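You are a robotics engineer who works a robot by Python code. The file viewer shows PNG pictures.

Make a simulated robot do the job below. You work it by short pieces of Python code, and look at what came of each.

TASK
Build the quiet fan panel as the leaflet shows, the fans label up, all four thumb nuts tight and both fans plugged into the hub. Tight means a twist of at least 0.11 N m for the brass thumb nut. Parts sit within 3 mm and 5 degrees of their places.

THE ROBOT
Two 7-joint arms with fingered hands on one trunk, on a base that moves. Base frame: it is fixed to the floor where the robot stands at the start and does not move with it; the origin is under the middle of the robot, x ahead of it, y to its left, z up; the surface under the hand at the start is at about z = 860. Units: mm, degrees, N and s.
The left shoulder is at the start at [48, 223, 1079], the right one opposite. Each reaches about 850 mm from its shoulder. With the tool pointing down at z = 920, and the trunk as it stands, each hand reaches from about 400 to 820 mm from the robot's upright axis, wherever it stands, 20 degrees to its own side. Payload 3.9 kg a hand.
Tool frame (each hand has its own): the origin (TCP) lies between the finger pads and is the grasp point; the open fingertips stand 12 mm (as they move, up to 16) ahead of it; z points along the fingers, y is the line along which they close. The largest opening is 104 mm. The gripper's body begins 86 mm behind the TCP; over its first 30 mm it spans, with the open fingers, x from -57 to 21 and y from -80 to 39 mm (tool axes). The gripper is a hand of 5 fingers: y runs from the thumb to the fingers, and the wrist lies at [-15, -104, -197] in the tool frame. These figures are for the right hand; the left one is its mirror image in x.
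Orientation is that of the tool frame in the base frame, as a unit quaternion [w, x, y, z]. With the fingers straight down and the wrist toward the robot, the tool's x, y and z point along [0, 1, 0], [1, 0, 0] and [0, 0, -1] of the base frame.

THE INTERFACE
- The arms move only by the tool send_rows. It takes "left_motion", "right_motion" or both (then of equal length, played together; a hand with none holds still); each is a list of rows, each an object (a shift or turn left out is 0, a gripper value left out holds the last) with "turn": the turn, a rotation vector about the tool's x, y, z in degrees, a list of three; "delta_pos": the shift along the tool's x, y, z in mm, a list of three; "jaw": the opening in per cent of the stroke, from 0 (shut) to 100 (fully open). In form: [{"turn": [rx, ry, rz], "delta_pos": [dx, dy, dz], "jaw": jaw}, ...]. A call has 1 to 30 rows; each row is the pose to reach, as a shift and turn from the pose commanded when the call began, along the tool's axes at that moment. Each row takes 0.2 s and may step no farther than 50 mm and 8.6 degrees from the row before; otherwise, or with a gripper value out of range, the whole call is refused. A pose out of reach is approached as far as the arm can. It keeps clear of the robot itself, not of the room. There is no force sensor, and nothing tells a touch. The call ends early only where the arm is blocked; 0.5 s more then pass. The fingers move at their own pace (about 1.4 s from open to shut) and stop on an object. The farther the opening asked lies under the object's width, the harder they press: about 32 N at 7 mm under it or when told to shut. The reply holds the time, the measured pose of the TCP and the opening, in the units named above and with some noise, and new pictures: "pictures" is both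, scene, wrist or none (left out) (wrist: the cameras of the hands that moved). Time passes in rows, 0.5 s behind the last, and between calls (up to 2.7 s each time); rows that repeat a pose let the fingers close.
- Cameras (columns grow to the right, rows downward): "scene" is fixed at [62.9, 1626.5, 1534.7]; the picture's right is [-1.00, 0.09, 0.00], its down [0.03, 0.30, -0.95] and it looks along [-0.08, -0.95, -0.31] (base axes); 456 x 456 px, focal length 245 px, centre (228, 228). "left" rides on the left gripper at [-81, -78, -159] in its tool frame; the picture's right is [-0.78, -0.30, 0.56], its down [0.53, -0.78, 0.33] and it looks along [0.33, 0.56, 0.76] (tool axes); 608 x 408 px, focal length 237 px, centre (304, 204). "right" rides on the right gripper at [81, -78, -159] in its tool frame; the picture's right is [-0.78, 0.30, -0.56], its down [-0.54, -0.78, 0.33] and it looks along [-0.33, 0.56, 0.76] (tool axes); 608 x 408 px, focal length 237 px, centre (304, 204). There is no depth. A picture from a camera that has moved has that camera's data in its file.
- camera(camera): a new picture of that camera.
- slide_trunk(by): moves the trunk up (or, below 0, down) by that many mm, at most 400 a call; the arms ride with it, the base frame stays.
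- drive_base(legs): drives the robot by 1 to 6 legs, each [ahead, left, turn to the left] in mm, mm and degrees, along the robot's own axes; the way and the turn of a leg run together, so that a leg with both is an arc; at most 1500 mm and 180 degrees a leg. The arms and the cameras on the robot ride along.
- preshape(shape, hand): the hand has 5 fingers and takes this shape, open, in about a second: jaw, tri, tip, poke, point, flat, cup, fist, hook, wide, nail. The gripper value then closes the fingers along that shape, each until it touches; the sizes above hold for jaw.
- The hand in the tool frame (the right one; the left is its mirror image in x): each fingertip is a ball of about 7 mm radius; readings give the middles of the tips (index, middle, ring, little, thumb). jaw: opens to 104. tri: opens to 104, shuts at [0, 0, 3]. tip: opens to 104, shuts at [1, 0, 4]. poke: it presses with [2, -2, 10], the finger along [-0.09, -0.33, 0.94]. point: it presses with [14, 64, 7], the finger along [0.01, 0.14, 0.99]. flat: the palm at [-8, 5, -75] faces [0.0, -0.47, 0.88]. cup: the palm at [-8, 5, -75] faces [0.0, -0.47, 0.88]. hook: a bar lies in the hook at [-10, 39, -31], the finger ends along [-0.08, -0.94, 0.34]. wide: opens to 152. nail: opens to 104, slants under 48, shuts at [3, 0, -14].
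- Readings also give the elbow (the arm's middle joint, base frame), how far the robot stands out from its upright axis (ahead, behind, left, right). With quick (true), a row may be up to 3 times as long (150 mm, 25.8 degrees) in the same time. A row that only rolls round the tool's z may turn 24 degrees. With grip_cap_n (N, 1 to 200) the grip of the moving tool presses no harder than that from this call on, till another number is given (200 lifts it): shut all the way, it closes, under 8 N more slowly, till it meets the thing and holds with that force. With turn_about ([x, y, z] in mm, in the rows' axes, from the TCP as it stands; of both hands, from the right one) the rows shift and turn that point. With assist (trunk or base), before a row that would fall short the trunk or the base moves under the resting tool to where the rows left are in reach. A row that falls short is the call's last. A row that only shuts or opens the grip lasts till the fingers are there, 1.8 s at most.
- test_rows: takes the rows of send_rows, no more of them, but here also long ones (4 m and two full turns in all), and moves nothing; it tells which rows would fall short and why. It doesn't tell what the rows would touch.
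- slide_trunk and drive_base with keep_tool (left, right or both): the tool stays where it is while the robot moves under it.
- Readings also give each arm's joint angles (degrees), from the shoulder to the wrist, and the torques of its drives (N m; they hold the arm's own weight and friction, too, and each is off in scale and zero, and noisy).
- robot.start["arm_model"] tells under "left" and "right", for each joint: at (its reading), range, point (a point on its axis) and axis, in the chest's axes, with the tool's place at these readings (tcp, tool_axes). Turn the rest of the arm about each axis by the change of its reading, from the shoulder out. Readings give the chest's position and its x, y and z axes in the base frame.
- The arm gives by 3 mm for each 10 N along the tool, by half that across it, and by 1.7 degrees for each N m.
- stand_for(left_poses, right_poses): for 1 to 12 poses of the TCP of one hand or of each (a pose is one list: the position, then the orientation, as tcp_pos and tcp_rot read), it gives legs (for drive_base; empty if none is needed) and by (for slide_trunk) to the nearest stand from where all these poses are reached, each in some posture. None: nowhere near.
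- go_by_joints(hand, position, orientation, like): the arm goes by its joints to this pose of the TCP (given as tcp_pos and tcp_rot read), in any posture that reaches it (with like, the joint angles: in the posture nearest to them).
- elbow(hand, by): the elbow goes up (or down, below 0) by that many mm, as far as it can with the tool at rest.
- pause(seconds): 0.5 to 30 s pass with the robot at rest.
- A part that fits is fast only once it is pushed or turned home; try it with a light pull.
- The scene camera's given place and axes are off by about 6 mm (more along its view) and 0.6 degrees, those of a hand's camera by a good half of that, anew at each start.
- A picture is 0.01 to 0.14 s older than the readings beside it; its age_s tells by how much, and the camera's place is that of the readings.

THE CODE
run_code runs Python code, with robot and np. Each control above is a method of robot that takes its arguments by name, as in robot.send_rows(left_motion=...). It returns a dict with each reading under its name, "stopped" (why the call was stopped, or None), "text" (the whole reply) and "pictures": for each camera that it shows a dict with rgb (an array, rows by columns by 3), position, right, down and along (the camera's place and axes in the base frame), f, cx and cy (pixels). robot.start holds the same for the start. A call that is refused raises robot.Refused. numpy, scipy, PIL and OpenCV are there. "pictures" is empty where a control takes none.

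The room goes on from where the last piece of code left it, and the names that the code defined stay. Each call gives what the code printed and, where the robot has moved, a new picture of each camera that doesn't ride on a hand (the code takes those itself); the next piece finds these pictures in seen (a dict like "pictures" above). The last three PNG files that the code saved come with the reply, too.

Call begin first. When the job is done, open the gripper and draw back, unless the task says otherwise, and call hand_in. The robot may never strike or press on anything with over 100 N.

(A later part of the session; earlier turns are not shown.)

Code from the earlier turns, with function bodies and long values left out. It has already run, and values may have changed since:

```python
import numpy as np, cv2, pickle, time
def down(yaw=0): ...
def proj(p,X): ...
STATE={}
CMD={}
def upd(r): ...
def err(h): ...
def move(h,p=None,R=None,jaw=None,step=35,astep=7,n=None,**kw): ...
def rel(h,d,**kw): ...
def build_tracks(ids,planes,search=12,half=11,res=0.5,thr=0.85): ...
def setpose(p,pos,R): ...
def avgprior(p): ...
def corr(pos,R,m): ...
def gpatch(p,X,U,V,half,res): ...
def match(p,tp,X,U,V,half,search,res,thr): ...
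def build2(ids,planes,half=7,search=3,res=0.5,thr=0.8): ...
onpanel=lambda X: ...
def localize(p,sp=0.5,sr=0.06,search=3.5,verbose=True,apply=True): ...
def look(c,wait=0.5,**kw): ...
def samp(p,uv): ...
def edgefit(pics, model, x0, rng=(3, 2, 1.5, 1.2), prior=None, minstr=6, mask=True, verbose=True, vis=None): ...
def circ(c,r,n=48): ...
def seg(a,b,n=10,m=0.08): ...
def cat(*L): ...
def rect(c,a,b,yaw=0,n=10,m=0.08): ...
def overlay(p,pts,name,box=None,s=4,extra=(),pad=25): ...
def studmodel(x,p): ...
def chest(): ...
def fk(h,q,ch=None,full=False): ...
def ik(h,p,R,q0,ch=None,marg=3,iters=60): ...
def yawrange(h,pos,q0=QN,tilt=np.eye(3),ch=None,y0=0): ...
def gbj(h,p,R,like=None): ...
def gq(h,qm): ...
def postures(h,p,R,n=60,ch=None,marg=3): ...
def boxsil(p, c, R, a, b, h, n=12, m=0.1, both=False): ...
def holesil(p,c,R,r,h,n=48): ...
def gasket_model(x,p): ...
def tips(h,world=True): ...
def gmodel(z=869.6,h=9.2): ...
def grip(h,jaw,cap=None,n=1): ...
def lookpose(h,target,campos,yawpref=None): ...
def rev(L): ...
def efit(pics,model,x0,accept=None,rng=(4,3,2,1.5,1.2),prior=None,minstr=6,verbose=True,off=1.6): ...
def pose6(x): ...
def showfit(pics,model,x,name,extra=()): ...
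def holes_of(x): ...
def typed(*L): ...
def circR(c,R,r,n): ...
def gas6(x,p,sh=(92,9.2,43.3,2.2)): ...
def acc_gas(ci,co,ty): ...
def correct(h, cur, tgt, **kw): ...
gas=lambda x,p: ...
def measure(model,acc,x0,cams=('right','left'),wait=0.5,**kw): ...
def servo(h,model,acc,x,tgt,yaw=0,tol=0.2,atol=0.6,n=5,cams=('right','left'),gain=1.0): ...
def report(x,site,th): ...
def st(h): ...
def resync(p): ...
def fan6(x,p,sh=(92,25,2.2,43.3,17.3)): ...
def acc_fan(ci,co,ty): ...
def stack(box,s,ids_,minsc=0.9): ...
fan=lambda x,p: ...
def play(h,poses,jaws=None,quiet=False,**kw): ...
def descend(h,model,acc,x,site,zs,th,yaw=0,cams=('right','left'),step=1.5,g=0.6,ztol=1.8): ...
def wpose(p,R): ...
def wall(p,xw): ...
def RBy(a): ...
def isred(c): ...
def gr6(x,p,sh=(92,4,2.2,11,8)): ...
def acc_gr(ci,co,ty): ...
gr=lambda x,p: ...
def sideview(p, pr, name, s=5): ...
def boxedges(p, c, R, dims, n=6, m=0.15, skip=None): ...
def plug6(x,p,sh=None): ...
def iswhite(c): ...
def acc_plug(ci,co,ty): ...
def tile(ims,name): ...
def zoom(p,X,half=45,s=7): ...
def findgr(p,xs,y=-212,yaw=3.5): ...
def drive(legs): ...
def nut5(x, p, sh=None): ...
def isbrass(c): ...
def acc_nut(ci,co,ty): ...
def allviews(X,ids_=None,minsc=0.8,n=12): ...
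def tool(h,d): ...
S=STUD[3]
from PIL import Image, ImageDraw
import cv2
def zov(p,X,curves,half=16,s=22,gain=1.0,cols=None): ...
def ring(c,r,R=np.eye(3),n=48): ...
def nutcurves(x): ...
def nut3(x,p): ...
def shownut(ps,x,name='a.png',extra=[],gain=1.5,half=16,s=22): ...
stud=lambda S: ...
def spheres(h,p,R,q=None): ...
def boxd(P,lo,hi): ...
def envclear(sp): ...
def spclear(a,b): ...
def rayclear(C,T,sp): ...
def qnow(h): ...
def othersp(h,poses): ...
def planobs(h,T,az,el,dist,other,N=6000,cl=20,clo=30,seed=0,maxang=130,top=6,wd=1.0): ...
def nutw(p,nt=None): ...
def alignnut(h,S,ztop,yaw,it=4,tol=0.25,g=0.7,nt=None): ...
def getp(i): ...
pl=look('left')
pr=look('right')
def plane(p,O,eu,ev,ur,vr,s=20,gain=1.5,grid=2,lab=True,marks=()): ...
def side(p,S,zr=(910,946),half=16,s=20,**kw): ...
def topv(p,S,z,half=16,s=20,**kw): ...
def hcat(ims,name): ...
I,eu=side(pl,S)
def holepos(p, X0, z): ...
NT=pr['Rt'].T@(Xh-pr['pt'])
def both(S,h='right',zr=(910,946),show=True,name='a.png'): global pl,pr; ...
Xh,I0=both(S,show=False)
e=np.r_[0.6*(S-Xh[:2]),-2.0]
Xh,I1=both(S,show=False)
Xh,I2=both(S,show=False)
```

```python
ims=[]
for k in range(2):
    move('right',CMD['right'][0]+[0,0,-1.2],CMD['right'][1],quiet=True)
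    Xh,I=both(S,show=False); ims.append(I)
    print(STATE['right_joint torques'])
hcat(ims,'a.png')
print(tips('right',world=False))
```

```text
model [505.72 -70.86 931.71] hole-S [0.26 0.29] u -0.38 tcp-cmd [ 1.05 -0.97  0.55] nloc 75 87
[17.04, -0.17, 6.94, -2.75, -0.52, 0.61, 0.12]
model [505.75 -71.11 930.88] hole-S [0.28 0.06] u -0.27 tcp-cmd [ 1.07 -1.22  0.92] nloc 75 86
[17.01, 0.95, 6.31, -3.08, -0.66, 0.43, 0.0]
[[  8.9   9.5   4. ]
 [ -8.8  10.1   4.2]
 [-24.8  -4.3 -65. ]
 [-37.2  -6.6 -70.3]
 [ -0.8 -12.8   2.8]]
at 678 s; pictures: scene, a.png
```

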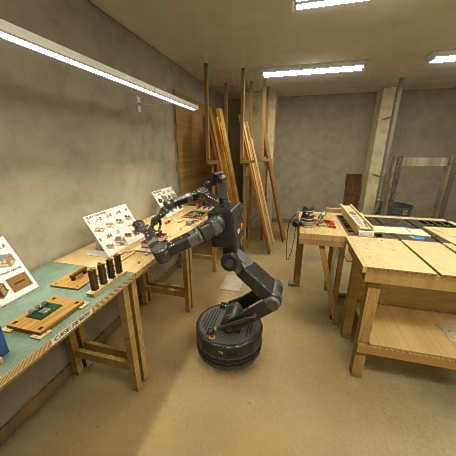

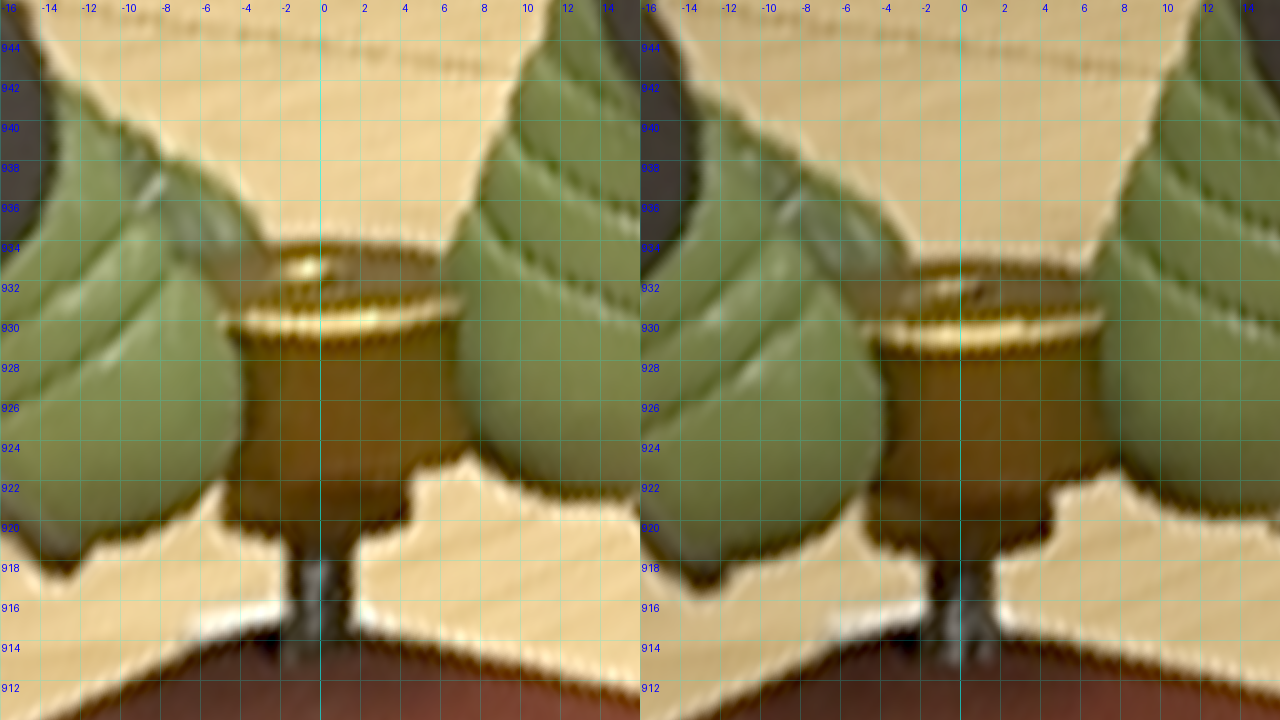

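```python
ims=[]
for k in range(3):
    move('right',CMD['right'][0]+[0,0,-1.0],CMD['right'][1],quiet=True)
    Xh,I=both(S,show=False); ims.append(I)
    print(STATE['right_joint torques'])
    if (pr['pt']-CMD['right'][0])[2]>2.0: break
hcat(ims,'a.png')
print(tips('right',world=False))
```

```text
model [505.68 -70.97 929.78] hole-S [0.19 0.23] u -0.29 tcp-cmd [ 1.   -1.08  0.83] nloc 76 87
[16.82, -0.24, 6.81, -2.46, -0.71, 0.55, 0.08]
model [505.56 -71.05 927.99] hole-S [-0.24  0.17] u 0.10 tcp-cmd [ 0.88 -1.16  0.03] nloc 76 88
[18.79, 1.21, 6.93, -3.09, -0.83, 0.64, 0.09]
model [505.24 -70.97 927.59] hole-S [0.03 0.04] u -0.05 tcp-cmd [ 0.56 -1.08  0.63] nloc 76 87
[16.77, 0.35, 6.1, -1.88, -0.28, 0.09, -0.01]
[[  8.9   9.5   4. ]
 [ -8.8  10.1   4.2]
 [-24.8  -4.3 -65. ]
 [-37.2  -6.6 -70.3]
 [ -0.8 -12.8   2.8]]
at 680 s; pictures: scene, a.png
```

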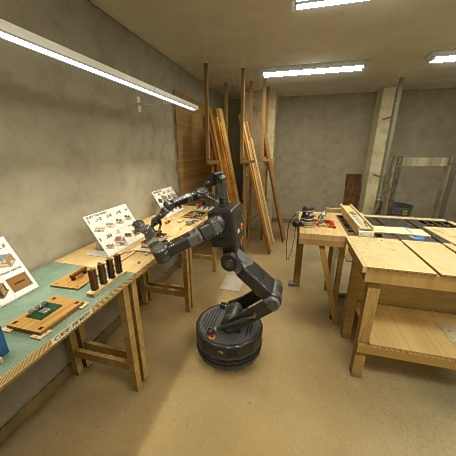

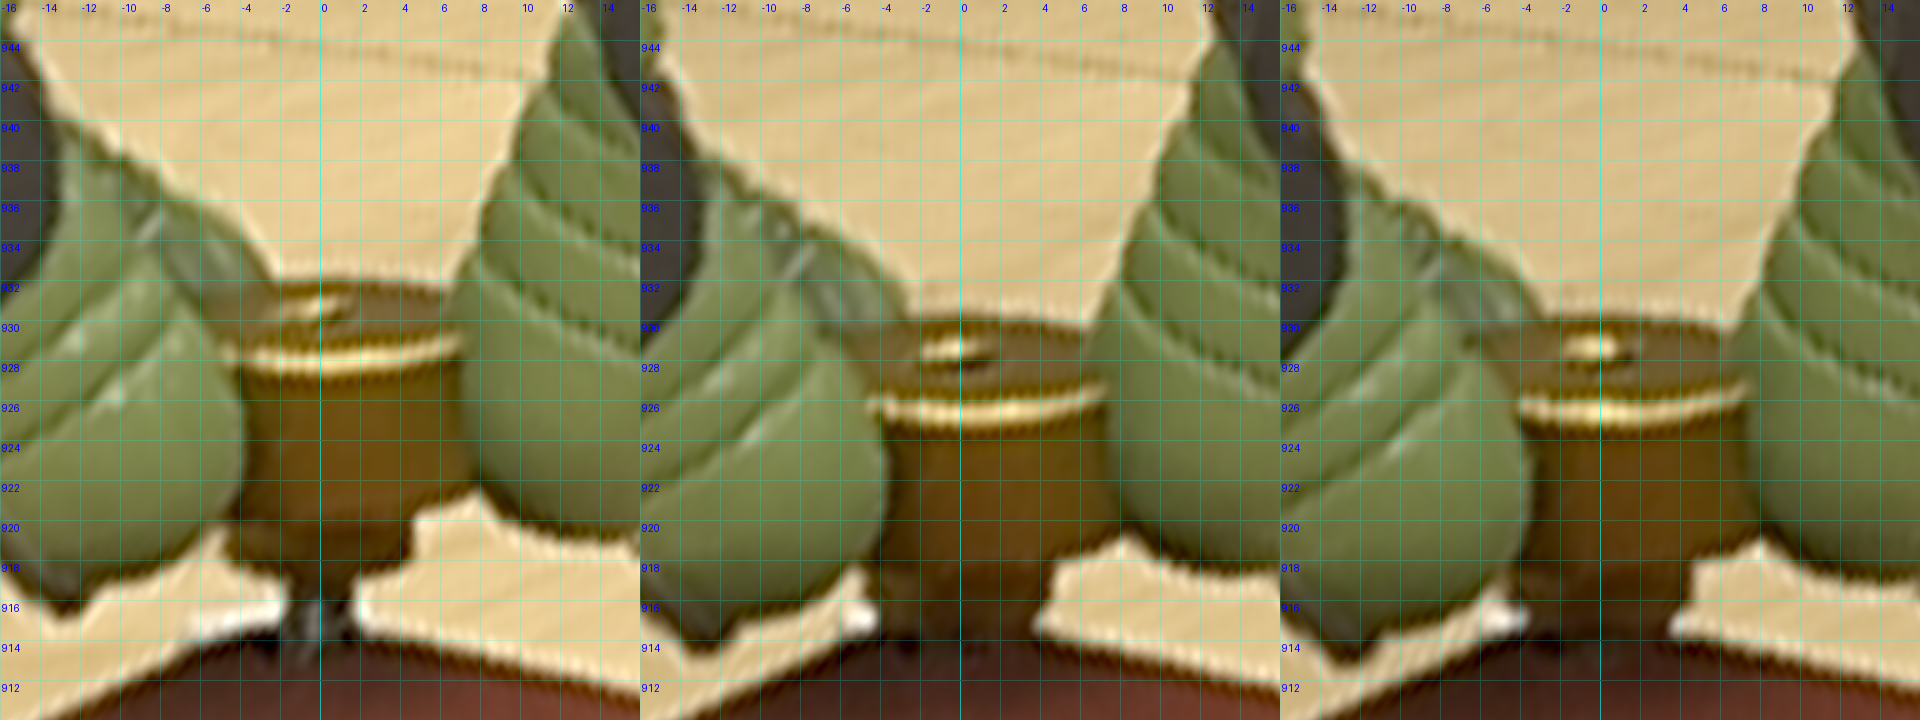

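```python
spL=spheres('left',*CMD['left'],qnow('left'))
for y in (110,95,60,30,0,-30,-45,-60,-75):
    print(y, round(spclear(othersp('right',[([S[0],S[1],926],down(y))]),spL)),end='; ')
print()
def yawof(R): return np.degrees(np.arctan2(R[1,1],R[0,1]))
def turn(h,y1,dz=0,nt=None,da=8,bias=None,S_=None,jaw=None,quiet=True):
    nt=NT if nt is None else nt
    p0,R0=CMD[h]; y0=yawof(R0); n=max(1,int(np.ceil(abs(y1-y0)/da))); c0=p0+R0@nt
    poses=[]
    for k in range(1,n+1):
        y=y0+(y1-y0)*k/n; R=down(y); c_=c0+[0,0,dz*k/n]
        if bias is not None: c_=c_+bias(y0)-bias(y)
        poses.append((c_-R@nt,R))
    return play(h,poses,None if jaw is None else [jaw]*n,quiet=quiet)
turn('right',-30,dz=-0.3)
print(STATE['right_joint torques'])
Xh,I=both(S)
print(tips('right',world=False)); st('right')
```

```text
110 66; 95 65; 60 73; 30 87; 0 79; -30 26; -45 6; -60 1; -75 15; 
[15.81, 0.69, 5.11, -2.89, -0.49, -0.15, 0.15]
model [505.24 -71.12 927.2 ] hole-S [ 0.12 -0.01] u -0.09 tcp-cmd [ 0.56 -1.22  0.53] nloc 75 50
[[  8.6  10.1   3.9]
 [ -9.5   9.5   3.1]
 [-24.8  -4.3 -65. ]
 [-37.2  -6.6 -70.3]
 [ -1.  -11.7   3. ]]
right t 683.0 pos [506.03 -71.97 925.5 ] err [ 2.21 -0.76 -0.97] [-0.09 -0.07 -0.23] gap 6.1 q [120, 12, -118, 82, 79, -76, 101] elb [241, -277, 1211]
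at 683 s; pictures: scene, a.png
```

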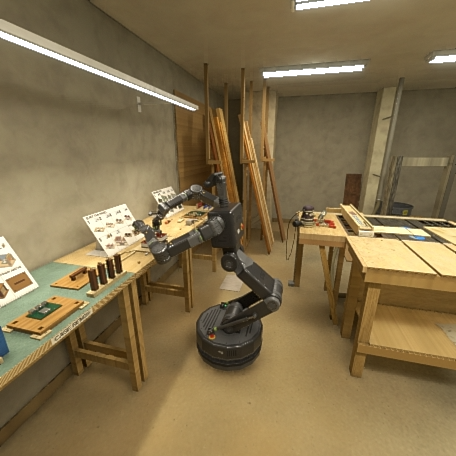

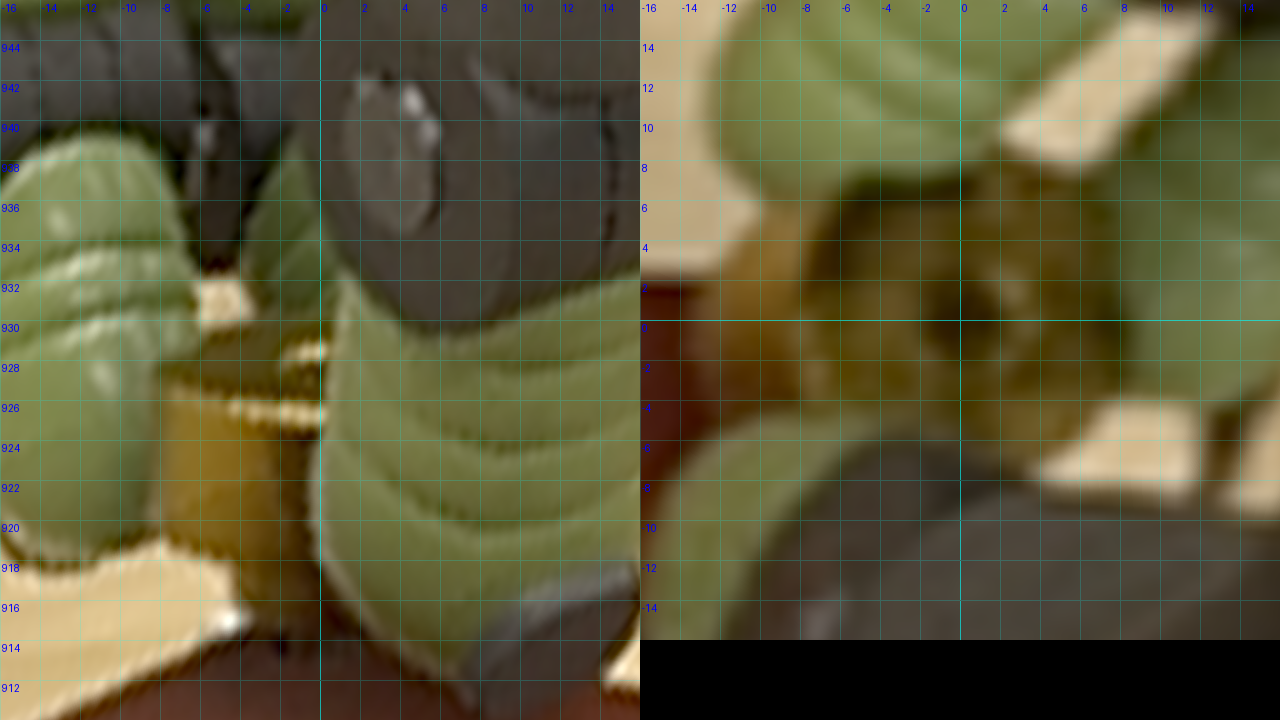

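```python
grip('right',22)
BI={}
def rec(h,key):
    p=look(h,verbose=False); y=round(yawof(CMD[h][1])); b=p['pt']-CMD[h][0]
    BI.setdefault(key,[]).append((y,b)); print(y,b.round(2),p['nloc'],STATE[h+'_joint torques'])
    return p
rec('right',3)
for y in (0,30,65,100):
    turn('right',y); pr=rec('right',3)
    if y==30:
        pl=look('left',wait=0,verbose=False); I0,_=side(pl,S); T0=topv(pr,S,927.8)
hcat([I0,T0],'a.png')
```

```text
right t 684.6 pos [503.84 -71.49 925.7 ] err [ 0.01 -0.29 -0.77] [ 0.    0.   -0.23] gap 23.6 q [120, 12, -118, 83, 79, -76, 102] elb [241, -277, 1211]
   tips [[8.9, 18.1, 4.1], [-8.9, 18.6, 4.1], [-25.4, -7.4, -57.7], [-35.8, -7.6, -62.3], [0.2, -18.3, 3.5]]
-30 [-0.04 -0.88 -0.37] 47 [17.55, 1.18, 6.23, -2.81, -0.77, -0.17, 0.11]
0 [ 0.88 -1.03  1.05] 66 [17.59, 0.44, 6.58, -2.34, -0.68, 0.21, 0.13]
30 [ 0.29 -0.94  0.35] 88 [17.11, 0.01, 7.71, -2.19, -0.3, 0.71, 0.1]
65 [0.11 1.18 0.27] 109 [19.24, -0.47, 7.28, -0.56, 0.26, 0.74, 0.15]
100 [-0.   -0.03  0.57] 26 [20.62, 0.24, 5.69, 0.32, 0.74, 0.28, 0.18]
at 693 s; pictures: scene, a.png
```

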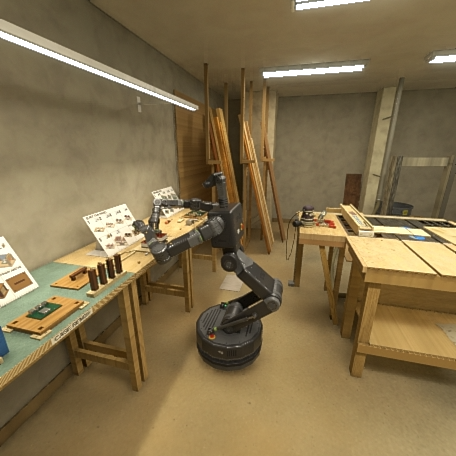

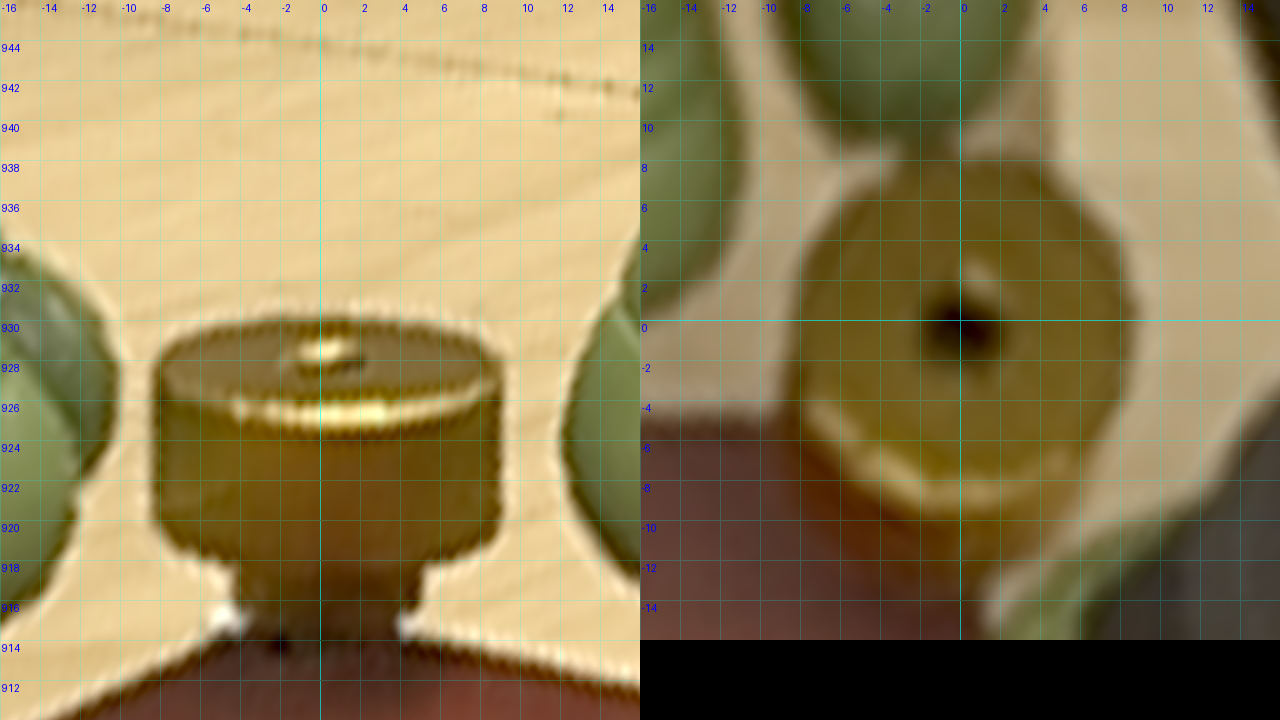

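```python
def nuttop(p,S,zr=(922,934)):
    d=np.array([S[0],S[1]])-p['position'][:2]; D=np.linalg.norm(d); d/=D; eu=np.array([d[1],-d[0],0])
    us=np.arange(-2.5,2.6,0.25); zs=np.arange(zr[0],zr[1],0.05); U,Z=np.meshgrid(us,zs)
    X=np.array([S[0]+8.3*d[0],S[1]+8.3*d[1],0])+U[...,None]*eu+Z[...,None]*np.array([0,0,1.])
    uv=np.array(proj(p,X.reshape(-1,3))).reshape(U.shape+(2,)).astype(np.float32)
    g=cv2.remap(p['rgb'].astype(np.float32),uv[...,0],uv[...,1],cv2.INTER_CUBIC).mean((1,2))
    dg=np.gradient(cv2.GaussianBlur(g[:,None],(0,0),4)[:,0]); 
    pk=[i for i in range(1,len(dg)-1) if dg[i]>=dg[i-1] and dg[i]>dg[i+1] and dg[i]>0.45*dg.max()]
    return zs[pk[-1]]
print(nuttop(pl,S))
NC0=np.array([0.2,0,0])
def stroke(h,S,z,y0,y1,ym,cap=12,jo=24,da=10,off=(0,0)):
    o='left' if h=='right' else 'right'
    c_=np.array([S[0]+off[0],S[1]+off[1],z])
    R=down(y0); move(h,c_-R@NC0,R,quiet=True,astep=8)
    robot_grip(h,0,cap)
    t0=tips(h,world=False)[[0,1,4]]
    turn(h,y1,nt=NC0,dz=-0.3,da=da)
    tq=STATE[h+'_joint torques']; t1=tips(h,world=False)[[0,1,4]]; e=err(h)
    robot_grip(h,jo)
    turn(h,ym,nt=NC0,dz=0.3,da=16)
    po=look(o,verbose=False); zt=nuttop(po,S)
    print('top %.2f'%zt,'tq',tq[3:],'tips',t0[:,:2].ravel(),'->',t1[:,:2].ravel(),'err',np.round(e[0],1),np.round(e[1],2))
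    turn(h,y0,nt=NC0,da=16)
    return po,zt
import io,contextlib
def robot_grip(h,j,cap=None,n=1):
    with contextlib.redirect_stdout(io.StringIO()): grip(h,j,cap=cap,n=n)
print(err('right'))
ims=[]
for k in range(2):
    po,zt=stroke('right',S,926.5,100,-30,30); ims.append(side(po,S)[0])
hcat(ims,'a.png')
```

```text
927.8999999999946
(array([ 0.22, -0.19, -0.07]), array([ 0.19,  0.17, -0.21]))
top 927.55 tq [-2.14, -0.13, -0.18, 0.01] tips [  8.8   9.8  -9.    8.8  -0.4 -16.7] -> [  8.9   9.8  -9.6   8.2  -1.5 -14.4] err [ 0.1 -0.4 -0.1] [ 0.21 -0.42 -0.38]
top 927.15 tq [-4.03, -1.37, 0.56, 0.3] tips [  9.3  12.9  -9.2   9.7   0.4 -13.9] -> [  9.4  11.9 -10.2   7.2  -0.1 -12.7] err [-0.5 -1.3 -0.1] [ 0.47 -0.2  -0.12]
at 713 s; pictures: scene, a.png
```

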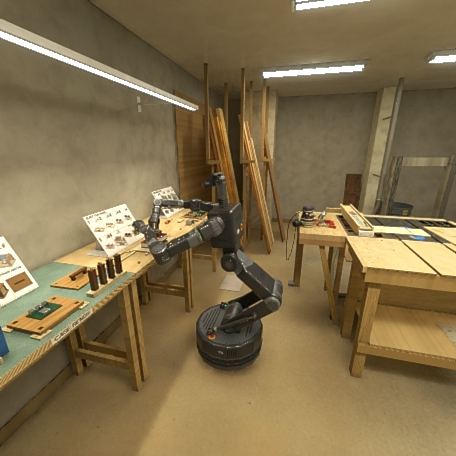

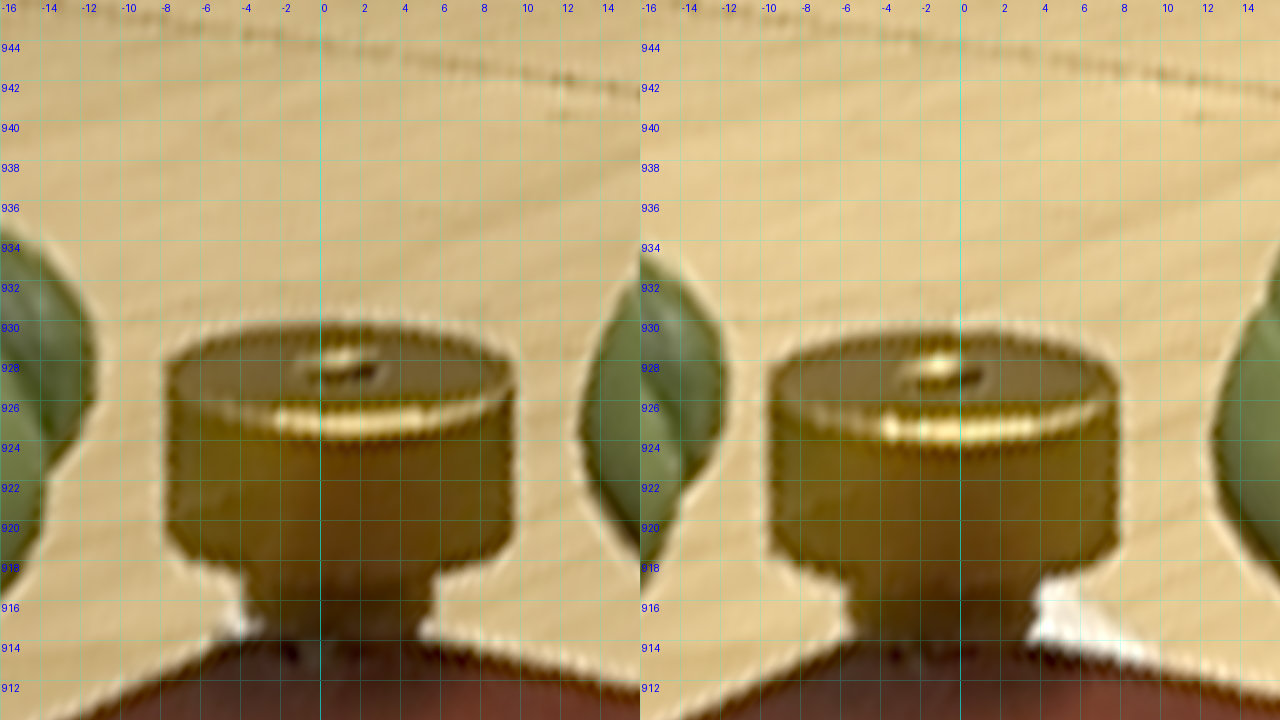

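```python
ims=[]
for k in range(6):
    po,zt=stroke('right',S,926.3,100,-30,30,cap=12); ims.append(side(po,S,zr=(910,934),half=12)[0])
hcat(ims[:3],'a.png'); hcat(ims[3:],'b.png')
```

```text
top 927.20 tq [-3.66, -1.22, -0.79, 0.07] tips [  9.3  12.3  -8.8  12.1   0.1 -13.1] -> [  9.5  10.   -8.6  10.1   0.1 -13.1] err [ 0.7 -0.6  1.4] [ 0.15 -0.18 -0.48]
top 926.90 tq [-3.58, -1.26, -0.26, 0.08] tips [  8.9  11.5  -7.8  11.   -0.1 -13.1] -> [  8.9  11.5  -9.6  10.8  -0.1 -13.1] err [ 1.  -0.4  0.8] [ 0.    0.   -0.01]
top 926.70 tq [-4.03, -1.59, -0.3, 0.2] tips [  8.9  12.   -9.5  11.4   0.1 -12.8] -> [  8.9  10.5 -10.3  10.1   0.1 -12.8] err [0.8 0.1 0.2] [ 0.06 -0.25 -0.12]
top 926.35 tq [-3.38, -1.0, 0.1, 0.11] tips [  9.2  10.   -9.1  10.6   0.1 -13.6] -> [  9.2  10.   -9.   10.7   0.3 -12.9] err [ 1.3 -1.5 -0. ] [ 0.07 -0.09 -0.23]
top 926.30 tq [-3.83, -1.15, -0.12, 0.21] tips [  9.8  11.1  -9.2  10.1  -0.8 -14.4] -> [  8.8  10.1  -9.4  10.6  -0.8 -14.4] err [ 0.5 -0.9  1. ] [-0.16  0.01 -0.27]
top 926.05 tq [-2.84, -0.71, -0.16, 0.07] tips [  8.4   9.3  -8.8  11.1  -0.7 -13.9] -> [  8.4   9.3  -9.5   8.8  -0.7 -13.9] err [ 1.   0.2 -0.9] [ 0.05 -0.41 -0.12]
at 776 s; pictures: scene, a.png, b.png
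```

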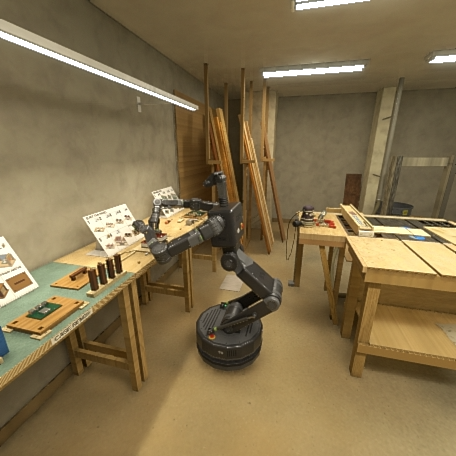

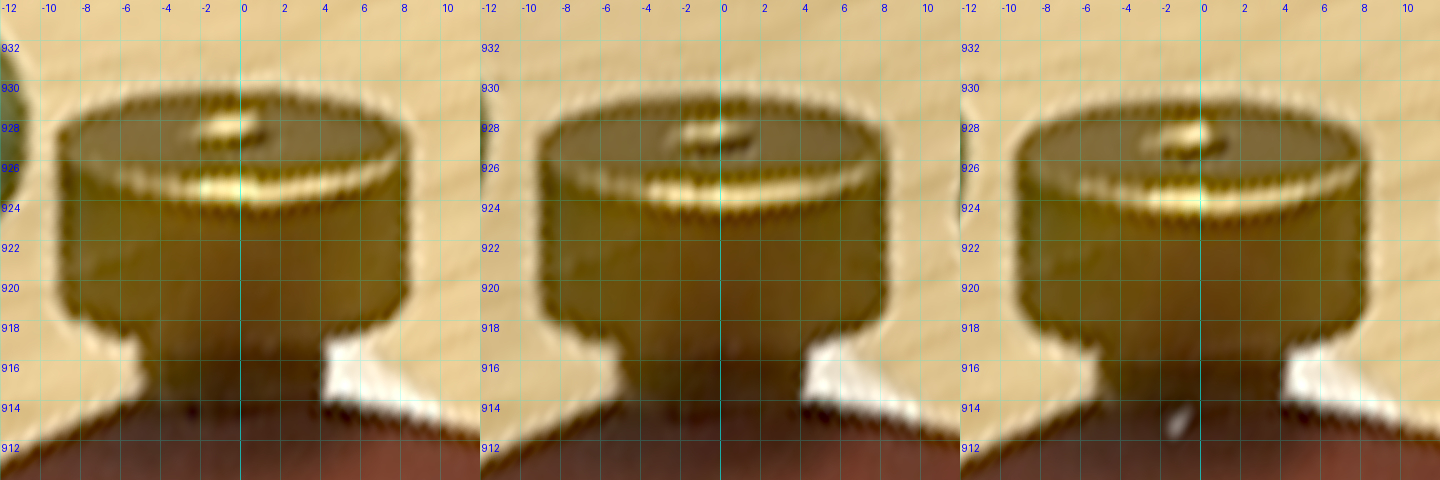

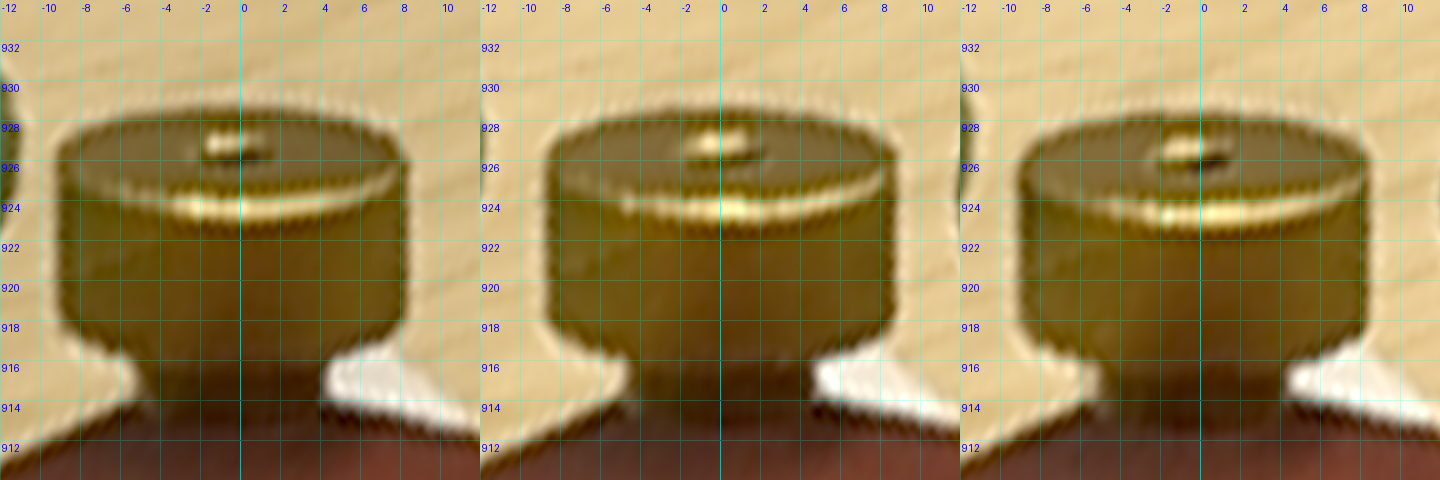

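```python
ims=[]
for k in range(6):
    po,zt=stroke('right',S,926.3,100,-30,30,cap=12); ims.append(side(po,S,zr=(910,934),half=12)[0])
hcat(ims[:3],'a.png'); hcat(ims[3:],'b.png')
```

```text
top 925.85 tq [-4.25, -1.53, -0.56, 0.25] tips [  8.7  12.2  -9.2  10.8  -0.3 -14. ] -> [  8.6  10.9  -9.2  10.8  -0.7 -12.6] err [ 1.2 -1.2  1. ] [ 0.24 -0.1  -0.23]
top 925.50 tq [-3.85, -1.43, -0.26, 0.22] tips [  8.6  12.1  -9.8  10.9  -0.6 -13.3] -> [  9.2  11.1  -8.9   9.7  -3.4 -13. ] err [ 0.8 -0.6  0.5] [ 0.15 -0.18 -0.12]
top 925.45 tq [-3.94, -1.38, -0.2, 0.27] tips [  9.7  12.7  -9.2  12.2   0.3 -13.2] -> [  8.   11.1  -9.3  10.   -1.8 -13.4] err [ 0.2 -2.8 -0.6] [ 0.24 -0.1  -0.59]
top 925.00 tq [-4.15, -1.49, 1.79, 0.51] tips [  8.6  13.   -8.2  11.8   0.  -13.2] -> [  8.6  10.8  -8.6   3.1  -4.  -10.4] err [ 0.6 -6.  -1.9] [-0.04 -0.48 -0.12]
top 925.40 tq [-2.69, -0.63, -2.85, -0.22] tips [  9.8  11.1  -8.5  12.2  -0.4 -12.2] -> [  8.4   3.8  -9.5  12.6   4.8 -11.1] err [2.6 4.2 2. ] [ 0.69 -0.47  0.13]
top 925.00 tq [-2.64, -0.7, 1.56, 0.41] tips [  8.8  13.2  -9.6  10.8  -0.6 -14.7] -> [ 8.2  8.9 -9.   5.3 -7.2 -6.1] err [ 2.  -6.6 -0.1] [ 0.13 -0.34 -0.12]
at 837 s; pictures: scene, a.png, b.png
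```

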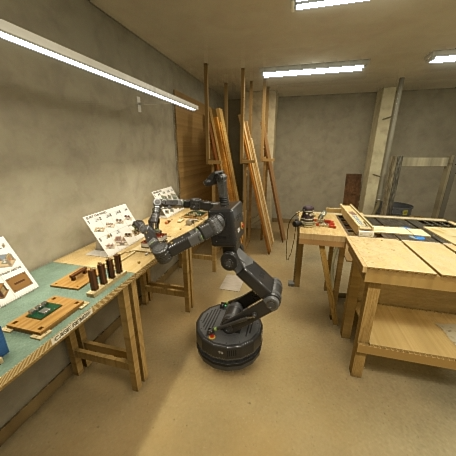

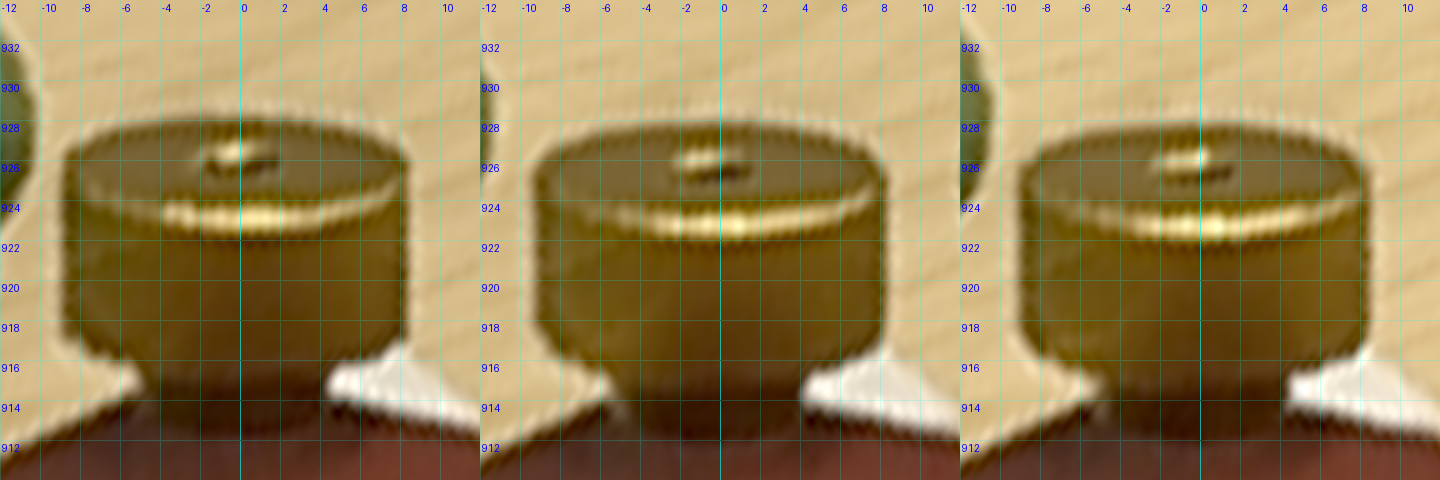

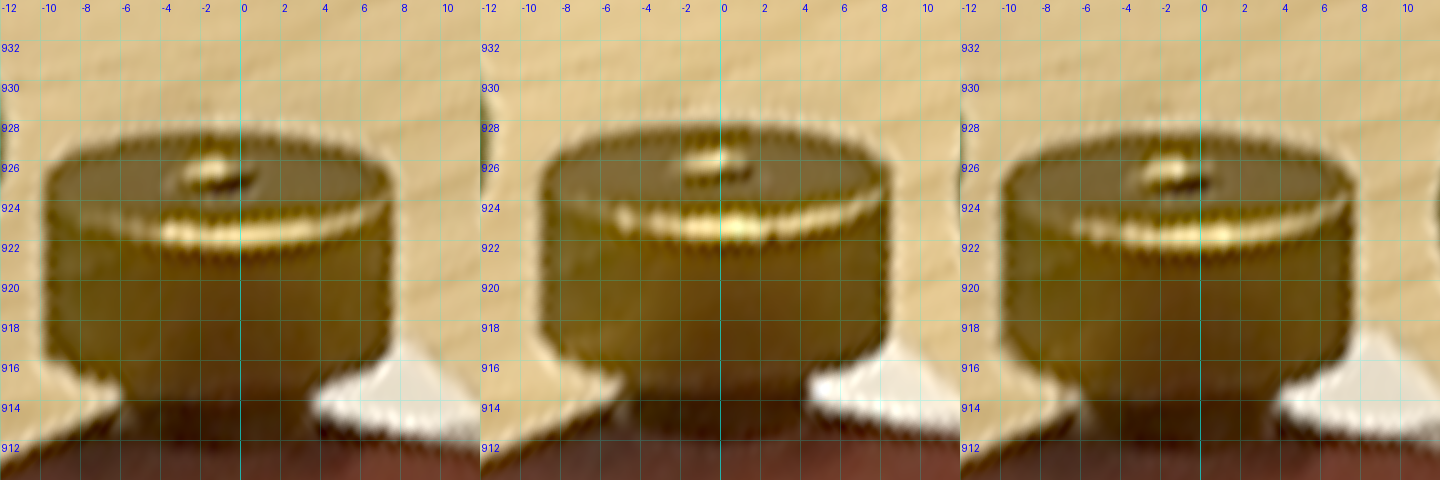

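```python
def tq(h,n=4):
    out=[]
    for k in range(n):
        upd(robot.pause(seconds=0.5)); out.append(STATE[h+'_joint torques'])
    return np.array(out,float)
def jac(h):
    p,R,P,A=fk(h,qnow(h),full=True)
    return np.c_[np.cross(A,(p-P)/1000),A]   # tau = J @ [F,M]
def wrench(J,dt,sig=np.array([.6,.6,.4,.3,.1,.1,.05]),pm=0.06):
    A=np.r_[J/sig[:,None],np.c_[np.zeros((2,3)),np.eye(3)[:2]/pm]]; b=np.r_[dt/sig,0,0]
    w=np.linalg.lstsq(A,b,rcond=None)[0]; return w,np.sqrt(np.diag(np.linalg.inv(A.T@A)))
h='right'
pr=look(h,verbose=False); Xh=holepos(pr,[S[0],S[1]],925.3); print('nut',Xh, 'tcp-cmd',pr['pt']-CMD[h][0])
c_=np.array([Xh[0],Xh[1],926.0])
move(h,c_,down(50),quiet=True,astep=8)
# free baseline along the same stroke
base={}
ys=[45,40,35,30,25,20]
for y in ys:
    turn(h,y,nt=NC0); t=tq(h,4); p=look(h,wait=0,verbose=False); base[y]=(t.mean(0),yawof(p['Rt']),p['pt']); print(y,t.mean(0).round(2),t.std(0).round(2),round(yawof(p['Rt']),2))
turn(h,50,nt=NC0); turn(h,45,nt=NC0)
robot_grip(h,0,20,n=2)
for y in ys:
    if y!=45: turn(h,y,nt=NC0)
    t=tq(h,4).mean(0); p=look(h,wait=0,verbose=False); w,sd=wrench(jac(h),t-base[y][0])
    print(y,'dt',(t-base[y][0]).round(2),'F',w[:3].round(1),'Mz %.3f +- %.3f'%(w[5],sd[5]),'dyaw %.2f'%(yawof(p['Rt'])-base[y][1]),'dp',(p['pt']-base[y][2]).round(1),tips(h,world=False)[[0,1,4],:2].ravel())
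robot_grip(h,24)
t=tq(h,4).mean(0); print('released',(t-base[20][0]).round(2),wrench(jac(h),t-base[20][0])[0].round(2))
po=look('left',verbose=False); print(nuttop(po,S)); hcat([side(po,S)[0]],'a.png')
```

```text
nut [505.93 -70.11 925.3 ] tcp-cmd [ 2.   -0.73  0.12]
45 [17.78 -0.3   7.45 -1.28 -0.06  0.8   0.08] [0.13 0.24 0.24 0.12 0.06 0.02 0.01] 44.89
40 [17.68 -0.24  7.5  -1.64 -0.14  0.77  0.1 ] [0.05 0.25 0.18 0.3  0.03 0.03 0.04] 39.81
35 [17.6  -0.11  7.6  -1.78 -0.22  0.74  0.12] [0.22 0.15 0.19 0.06 0.01 0.02 0.02] 34.91
30 [17.47 -0.37  7.29 -1.92 -0.31  0.7   0.14] [0.11 0.48 0.32 0.17 0.02 0.05 0.03] 29.74
25 [17.69  0.19  7.2  -2.12 -0.37  0.6   0.09] [0.12 0.36 0.25 0.19 0.02 0.04 0.03] 24.81
20 [17.69 -0.1   6.96 -2.28 -0.44  0.54  0.12] [0.26 0.24 0.14 0.42 0.03 0.04 0.03] 19.85
45 dt [ 0.77 -1.33  1.2   0.57  0.41  0.49  0.14] F [-0.5  2.6  1.5] Mz -0.047 +- 0.073 dyaw -0.05 dp [-0.9 -1.1  0.1] [  8.1  13.8  -7.6   8.1   0.  -11.6]
40 dt [ 0.63 -1.42  1.38  0.63  0.31  0.54  0.13] F [-0.2  2.8  1.3] Mz -0.027 +- 0.072 dyaw -0.10 dp [-0.3 -1.2 -0.3] [  7.7  12.5  -7.6   8.1  -0.6 -11.5]
35 dt [ 0.58 -2.1   1.52  0.76  0.5   0.78  0.2 ] F [-0.2  4.1  1. ] Mz -0.061 +- 0.071 dyaw -0.02 dp [-0.8 -1.5 -0.4] [  9.   12.6  -9.1   7.4  -1.  -12. ]
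30 dt [ 0.88 -2.37  2.28  0.09  0.3   1.25  0.21] F [2.  5.4 1.2] Mz -0.030 +- 0.071 dyaw 0.19 dp [-0.7 -3.2 -1.6] [ 10.1  12.6  -9.2   7.1   0.  -10.7]
25 dt [ 0.8  -2.1   2.25 -0.15  0.05  1.2   0.28] F [3.  5.2 0.9] Mz -0.121 +- 0.070 dyaw 0.11 dp [-0.3 -3.2 -1.5] [ 10.6  13.   -8.9   6.   -0.1 -11.1]
20 dt [ 0.83 -1.5   1.67 -0.96 -0.24  0.84  0.21] F [3.8 3.5 0.6] Mz -0.118 +- 0.069 dyaw -0.05 dp [-1.9 -1.5 -0.7] [  8.4  12.2  -9.9   6.9   1.1 -11.7]
released [-0.11  0.22  0.2  -0.1  -0.04 -0.04 -0.02] [-0.03 -0.28  0.28 -0.    0.    0.01]
924.9499999999973
at 880 s; pictures: scene, a.png
```

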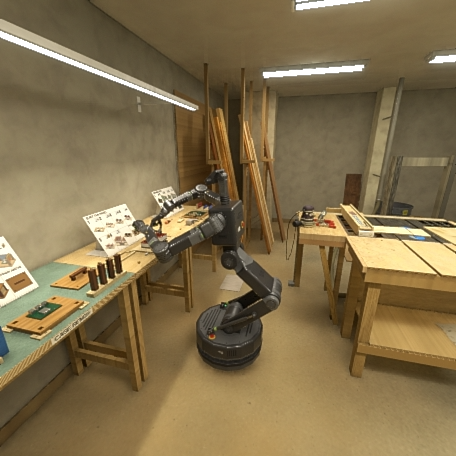

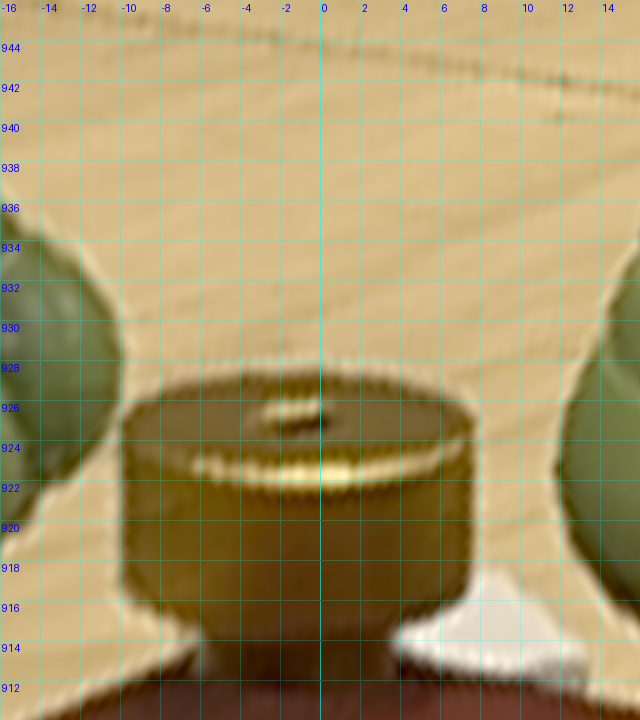

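```python
def jac(h):
    p,R,P,A=fk(h,qnow(h),full=True); p=p+R[:,2]*3.5
    return np.c_[np.cross(A,(p-P)/1000),A]
SIG=np.array([.25,.3,.25,.2,.04,.04,.025])
def twistlog(h,c_,ys,cap,n=3,jo=24,base=None):
    move(h,c_,down(ys[0]+np.sign(ys[0]-ys[1])*5),quiet=True,astep=8)
    if base is None:
        base={}
        for y in ys:
            turn(h,y,nt=NC0); base[y]=tq(h,n).mean(0)
        turn(h,ys[0]+np.sign(ys[0]-ys[1])*5,nt=NC0)
    turn(h,ys[0],nt=NC0)
    robot_grip(h,0,cap,n=2)
    for y in ys:
        if y!=ys[0]: turn(h,y,nt=NC0,da=5)
        t=tq(h,n).mean(0); w,sd=wrench(jac(h),t-base[y],SIG,0.05); e=err(h)
        print(y,'F',w[:3].round(1),'M',w[3:5].round(2),'Mz %.3f +- %.3f'%(w[5],sd[5]),'err',e[0].round(1),tips(h,world=False)[[0,1,4]].ravel())
    robot_grip(h,jo)
    t=tq(h,n).mean(0); print('released',wrench(jac(h),t-base[ys[-1]],SIG,0.05)[0].round(2))
    return base
pr=look(h,verbose=False); Xh=holepos(pr,[S[0],S[1]+1],925.3); print('nut',Xh)
c_=np.array([Xh[0],Xh[1],925.8])
B=twistlog(h,c_,[60,50,40,30,20,10],200)
po=look('left',verbose=False); print(nuttop(po,S)); hcat([side(po,S)[0]],'a.png')
```

```text
nut [506.13 -69.43 925.3 ]
60 F [0.3 0.  1.5] M [ 0. -0.] Mz 0.004 +- 0.043 err [ 1.9 -0.9 -0. ] [ 10.4   8.4   4.5  -9.1   8.4   3.1   1.4 -14.2   1.8]
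50 F [-0.6  2.6  2.7] M [0.04 0.  ] Mz -0.049 +- 0.043 err [ 2.8 -4.2 -0.3] [ 10.4  10.9   5.8  -8.9   3.4   1.1   1.9 -12.6   2.1]
40 F [ 5.9  6.7 -0.5] M [-0.04 -0.01] Mz -0.073 +- 0.043 err [-0.1 -4.3 -0.1] [ 10.4  10.9   5.8 -10.6  -3.4  -2.2  -0.8 -10.3   1.5]
30 F [ 9.1  8.4 -6.6] M [-0.    0.01] Mz -0.167 +- 0.041 err [-0.1 -5.2  3.2] [ 12.9   9.8   6.  -10.1  -1.8   1.   -1.   -1.5  -1.5]
20 F [ 9.8  9.3 -7. ] M [ 0.   -0.02] Mz -0.308 +- 0.040 err [-0.6 -5.   3.3] [ 12.9   9.8   6.  -10.1  -1.8   1.   -1.   -1.5  -1.5]
10 F [12.8  8.1 -7.2] M [-0.01  0.  ] Mz -0.304 +- 0.039 err [-1.4 -4.8  2.6] [ 12.9   9.8   6.  -10.1  -1.8   1.   -1.9  -1.3  -0.4]
released [ 0.46 -0.03 -0.61 -0.    0.02 -0.03]
924.8999999999974
at 918 s; pictures: scene, a.png
```

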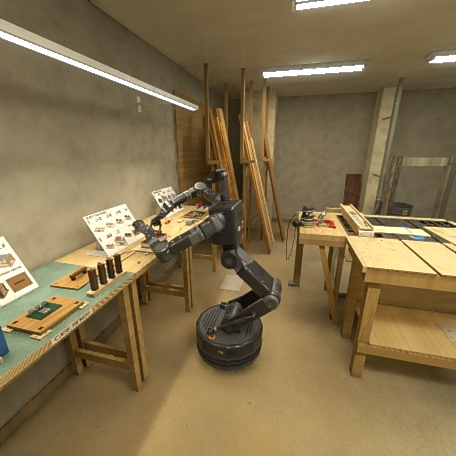

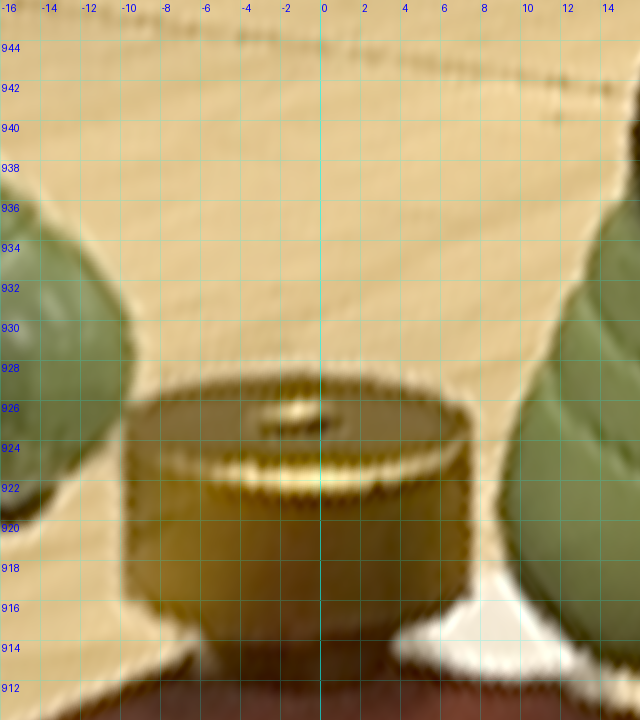

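```python
def twist2(h,c_,y0,y1,cap,step=5,n=3,jo=26,stop=0.3,g=0.4,base=None,fz=True,verbose=True):
    ys=list(np.arange(y0,y1-0.1,-step))
    move(h,c_,down(y0+5),quiet=True,astep=8)
    if base is None:
        yb=np.linspace(y0,y1,5); tb=[]
        for y in yb:
            turn(h,y,nt=np.zeros(3)); tb.append(tq(h,n+1).mean(0))
        base=np.polyfit(yb,np.array(tb),2)
        turn(h,y0+5,nt=np.zeros(3))
    bf=lambda y: base[0]*y*y+base[1]*y+base[2]
    turn(h,y0,nt=np.zeros(3))
    robot_grip(h,0,cap,n=2); best=0; log=[]
    for y in ys:
        if y!=y0:
            p=CMD[h][0]+sh; move(h,p,down(y),quiet=True,astep=5)
        t=tq(h,n).mean(0); w,sd=wrench(jac(h),t-bf(y),SIG,0.05); e=err(h); T=tips(h,world=False)
        d=(CMD[h][0]+e[0]-c_)[:2]/1000   # tcp - nut axis
        Mn=w[5]+d[0]*w[1]-d[1]*w[0]
        sh=-g*w[:3]*[1,1,0.3 if fz else 0]; sh=sh*min(1,1.5/(np.linalg.norm(sh)+1e-9))
        if verbose: print('%4.0f'%y,'F',w[:3].round(1),'Mz %.3f'%Mn,'d',(d*1000).round(1),T[[0,1,4]].ravel() if STATE[h+'_shape']!='tip' else T[[0,4]].ravel())
        log.append((y,Mn,np.hypot(*w[:2])))
        if Mn<-stop or T[4,1]>-7 or T[0,1]<5 or np.hypot(*w[:2])>14: break
    robot_grip(h,jo)
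    t=tq(h,n).mean(0); wr=wrench(jac(h),t-bf(y),SIG,0.05)[0]; print('released',wr.round(2),'min Mz %.3f'%min(l[1] for l in log))
    return base,log
rel(h,[0,0,20],quiet=True)
upd(robot.preshape(shape='tip',hand=h)); robot_grip(h,26,200)
move(h,[506.1,-69.5,935],down(75),quiet=True,astep=8)
pr=look(h,verbose=False); Xh=holepos(pr,[506,-69.5],925.3); print('nut',Xh,tips(h,world=False))
c_=np.array([Xh[0],Xh[1],924.8])
move(h,c_,down(75),step=4)
B,lg=twist2(h,c_,70,20,15)
po=look('left',verbose=False); print(nuttop(po,S)); hcat([side(po,S)[0]],'a.png')
```

```text
nut [505.63 -69.77 925.3 ] [[  1.2  19.7   4.3]
 [ -8.9  -3.  -47.2]
 [-25.8  -7.  -55.2]
 [-35.7  -8.1 -61.1]
 [  0.  -20.4   3.2]]
right t 924.9 pos [507.12 -71.15 924.4 ] err [ 1.48 -1.38 -0.4 ] [ 0.11  0.   -0.17] gap 25.2 q [101, 25, -96, 64, 121, -60, -44] elb [239, -348, 1132]
  70 F [0.6 0.8 1.2] Mz -0.030 d [ 2.5 -1.8] [ -0.3  12.5   4.2   0.2 -13.9   2.9]
  65 F [ 0.9 -0.3 -0.1] Mz -0.031 d [ 1.4 -2.7] [ -0.2  14.2   4.3  -0.2 -13.2   4.3]
  60 F [-3.7  2.3 -0.1] Mz -0.060 d [ 2.1 -2. ] [ -0.6  14.    3.5  -1.2 -12.    3.3]
  55 F [-2.5  2.9  0.8] Mz -0.037 d [ 3.3 -3.7] [ -0.4  12.9   4.3   0.1 -12.3   2.8]
  50 F [-1.9  2.6  1.5] Mz -0.070 d [ 3.2 -5.3] [  1.   12.1   4.3   0.5 -12.5   3.3]
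  45 F [-4.5  6.3  0.8] Mz 0.036 d [ 5.1 -8.5] [  0.8   9.5   2.8   1.3 -10.8   2.6]
  40 F [-2.2  5.8  1.2] Mz 0.024 d [ 6.4 -9.7] [ 1.1  8.3  2.7  0.1 -9.6  3.7]
  35 F [-5.7  2.3  0.6] Mz -0.043 d [ 9.  -9.6] [ 1.2  7.6  3.  -3.8  2.1 -0.3]
released [-0.21 -0.08  0.52 -0.   -0.01 -0.  ] min Mz -0.070
924.8499999999974
at 964 s; pictures: scene, a.png
```

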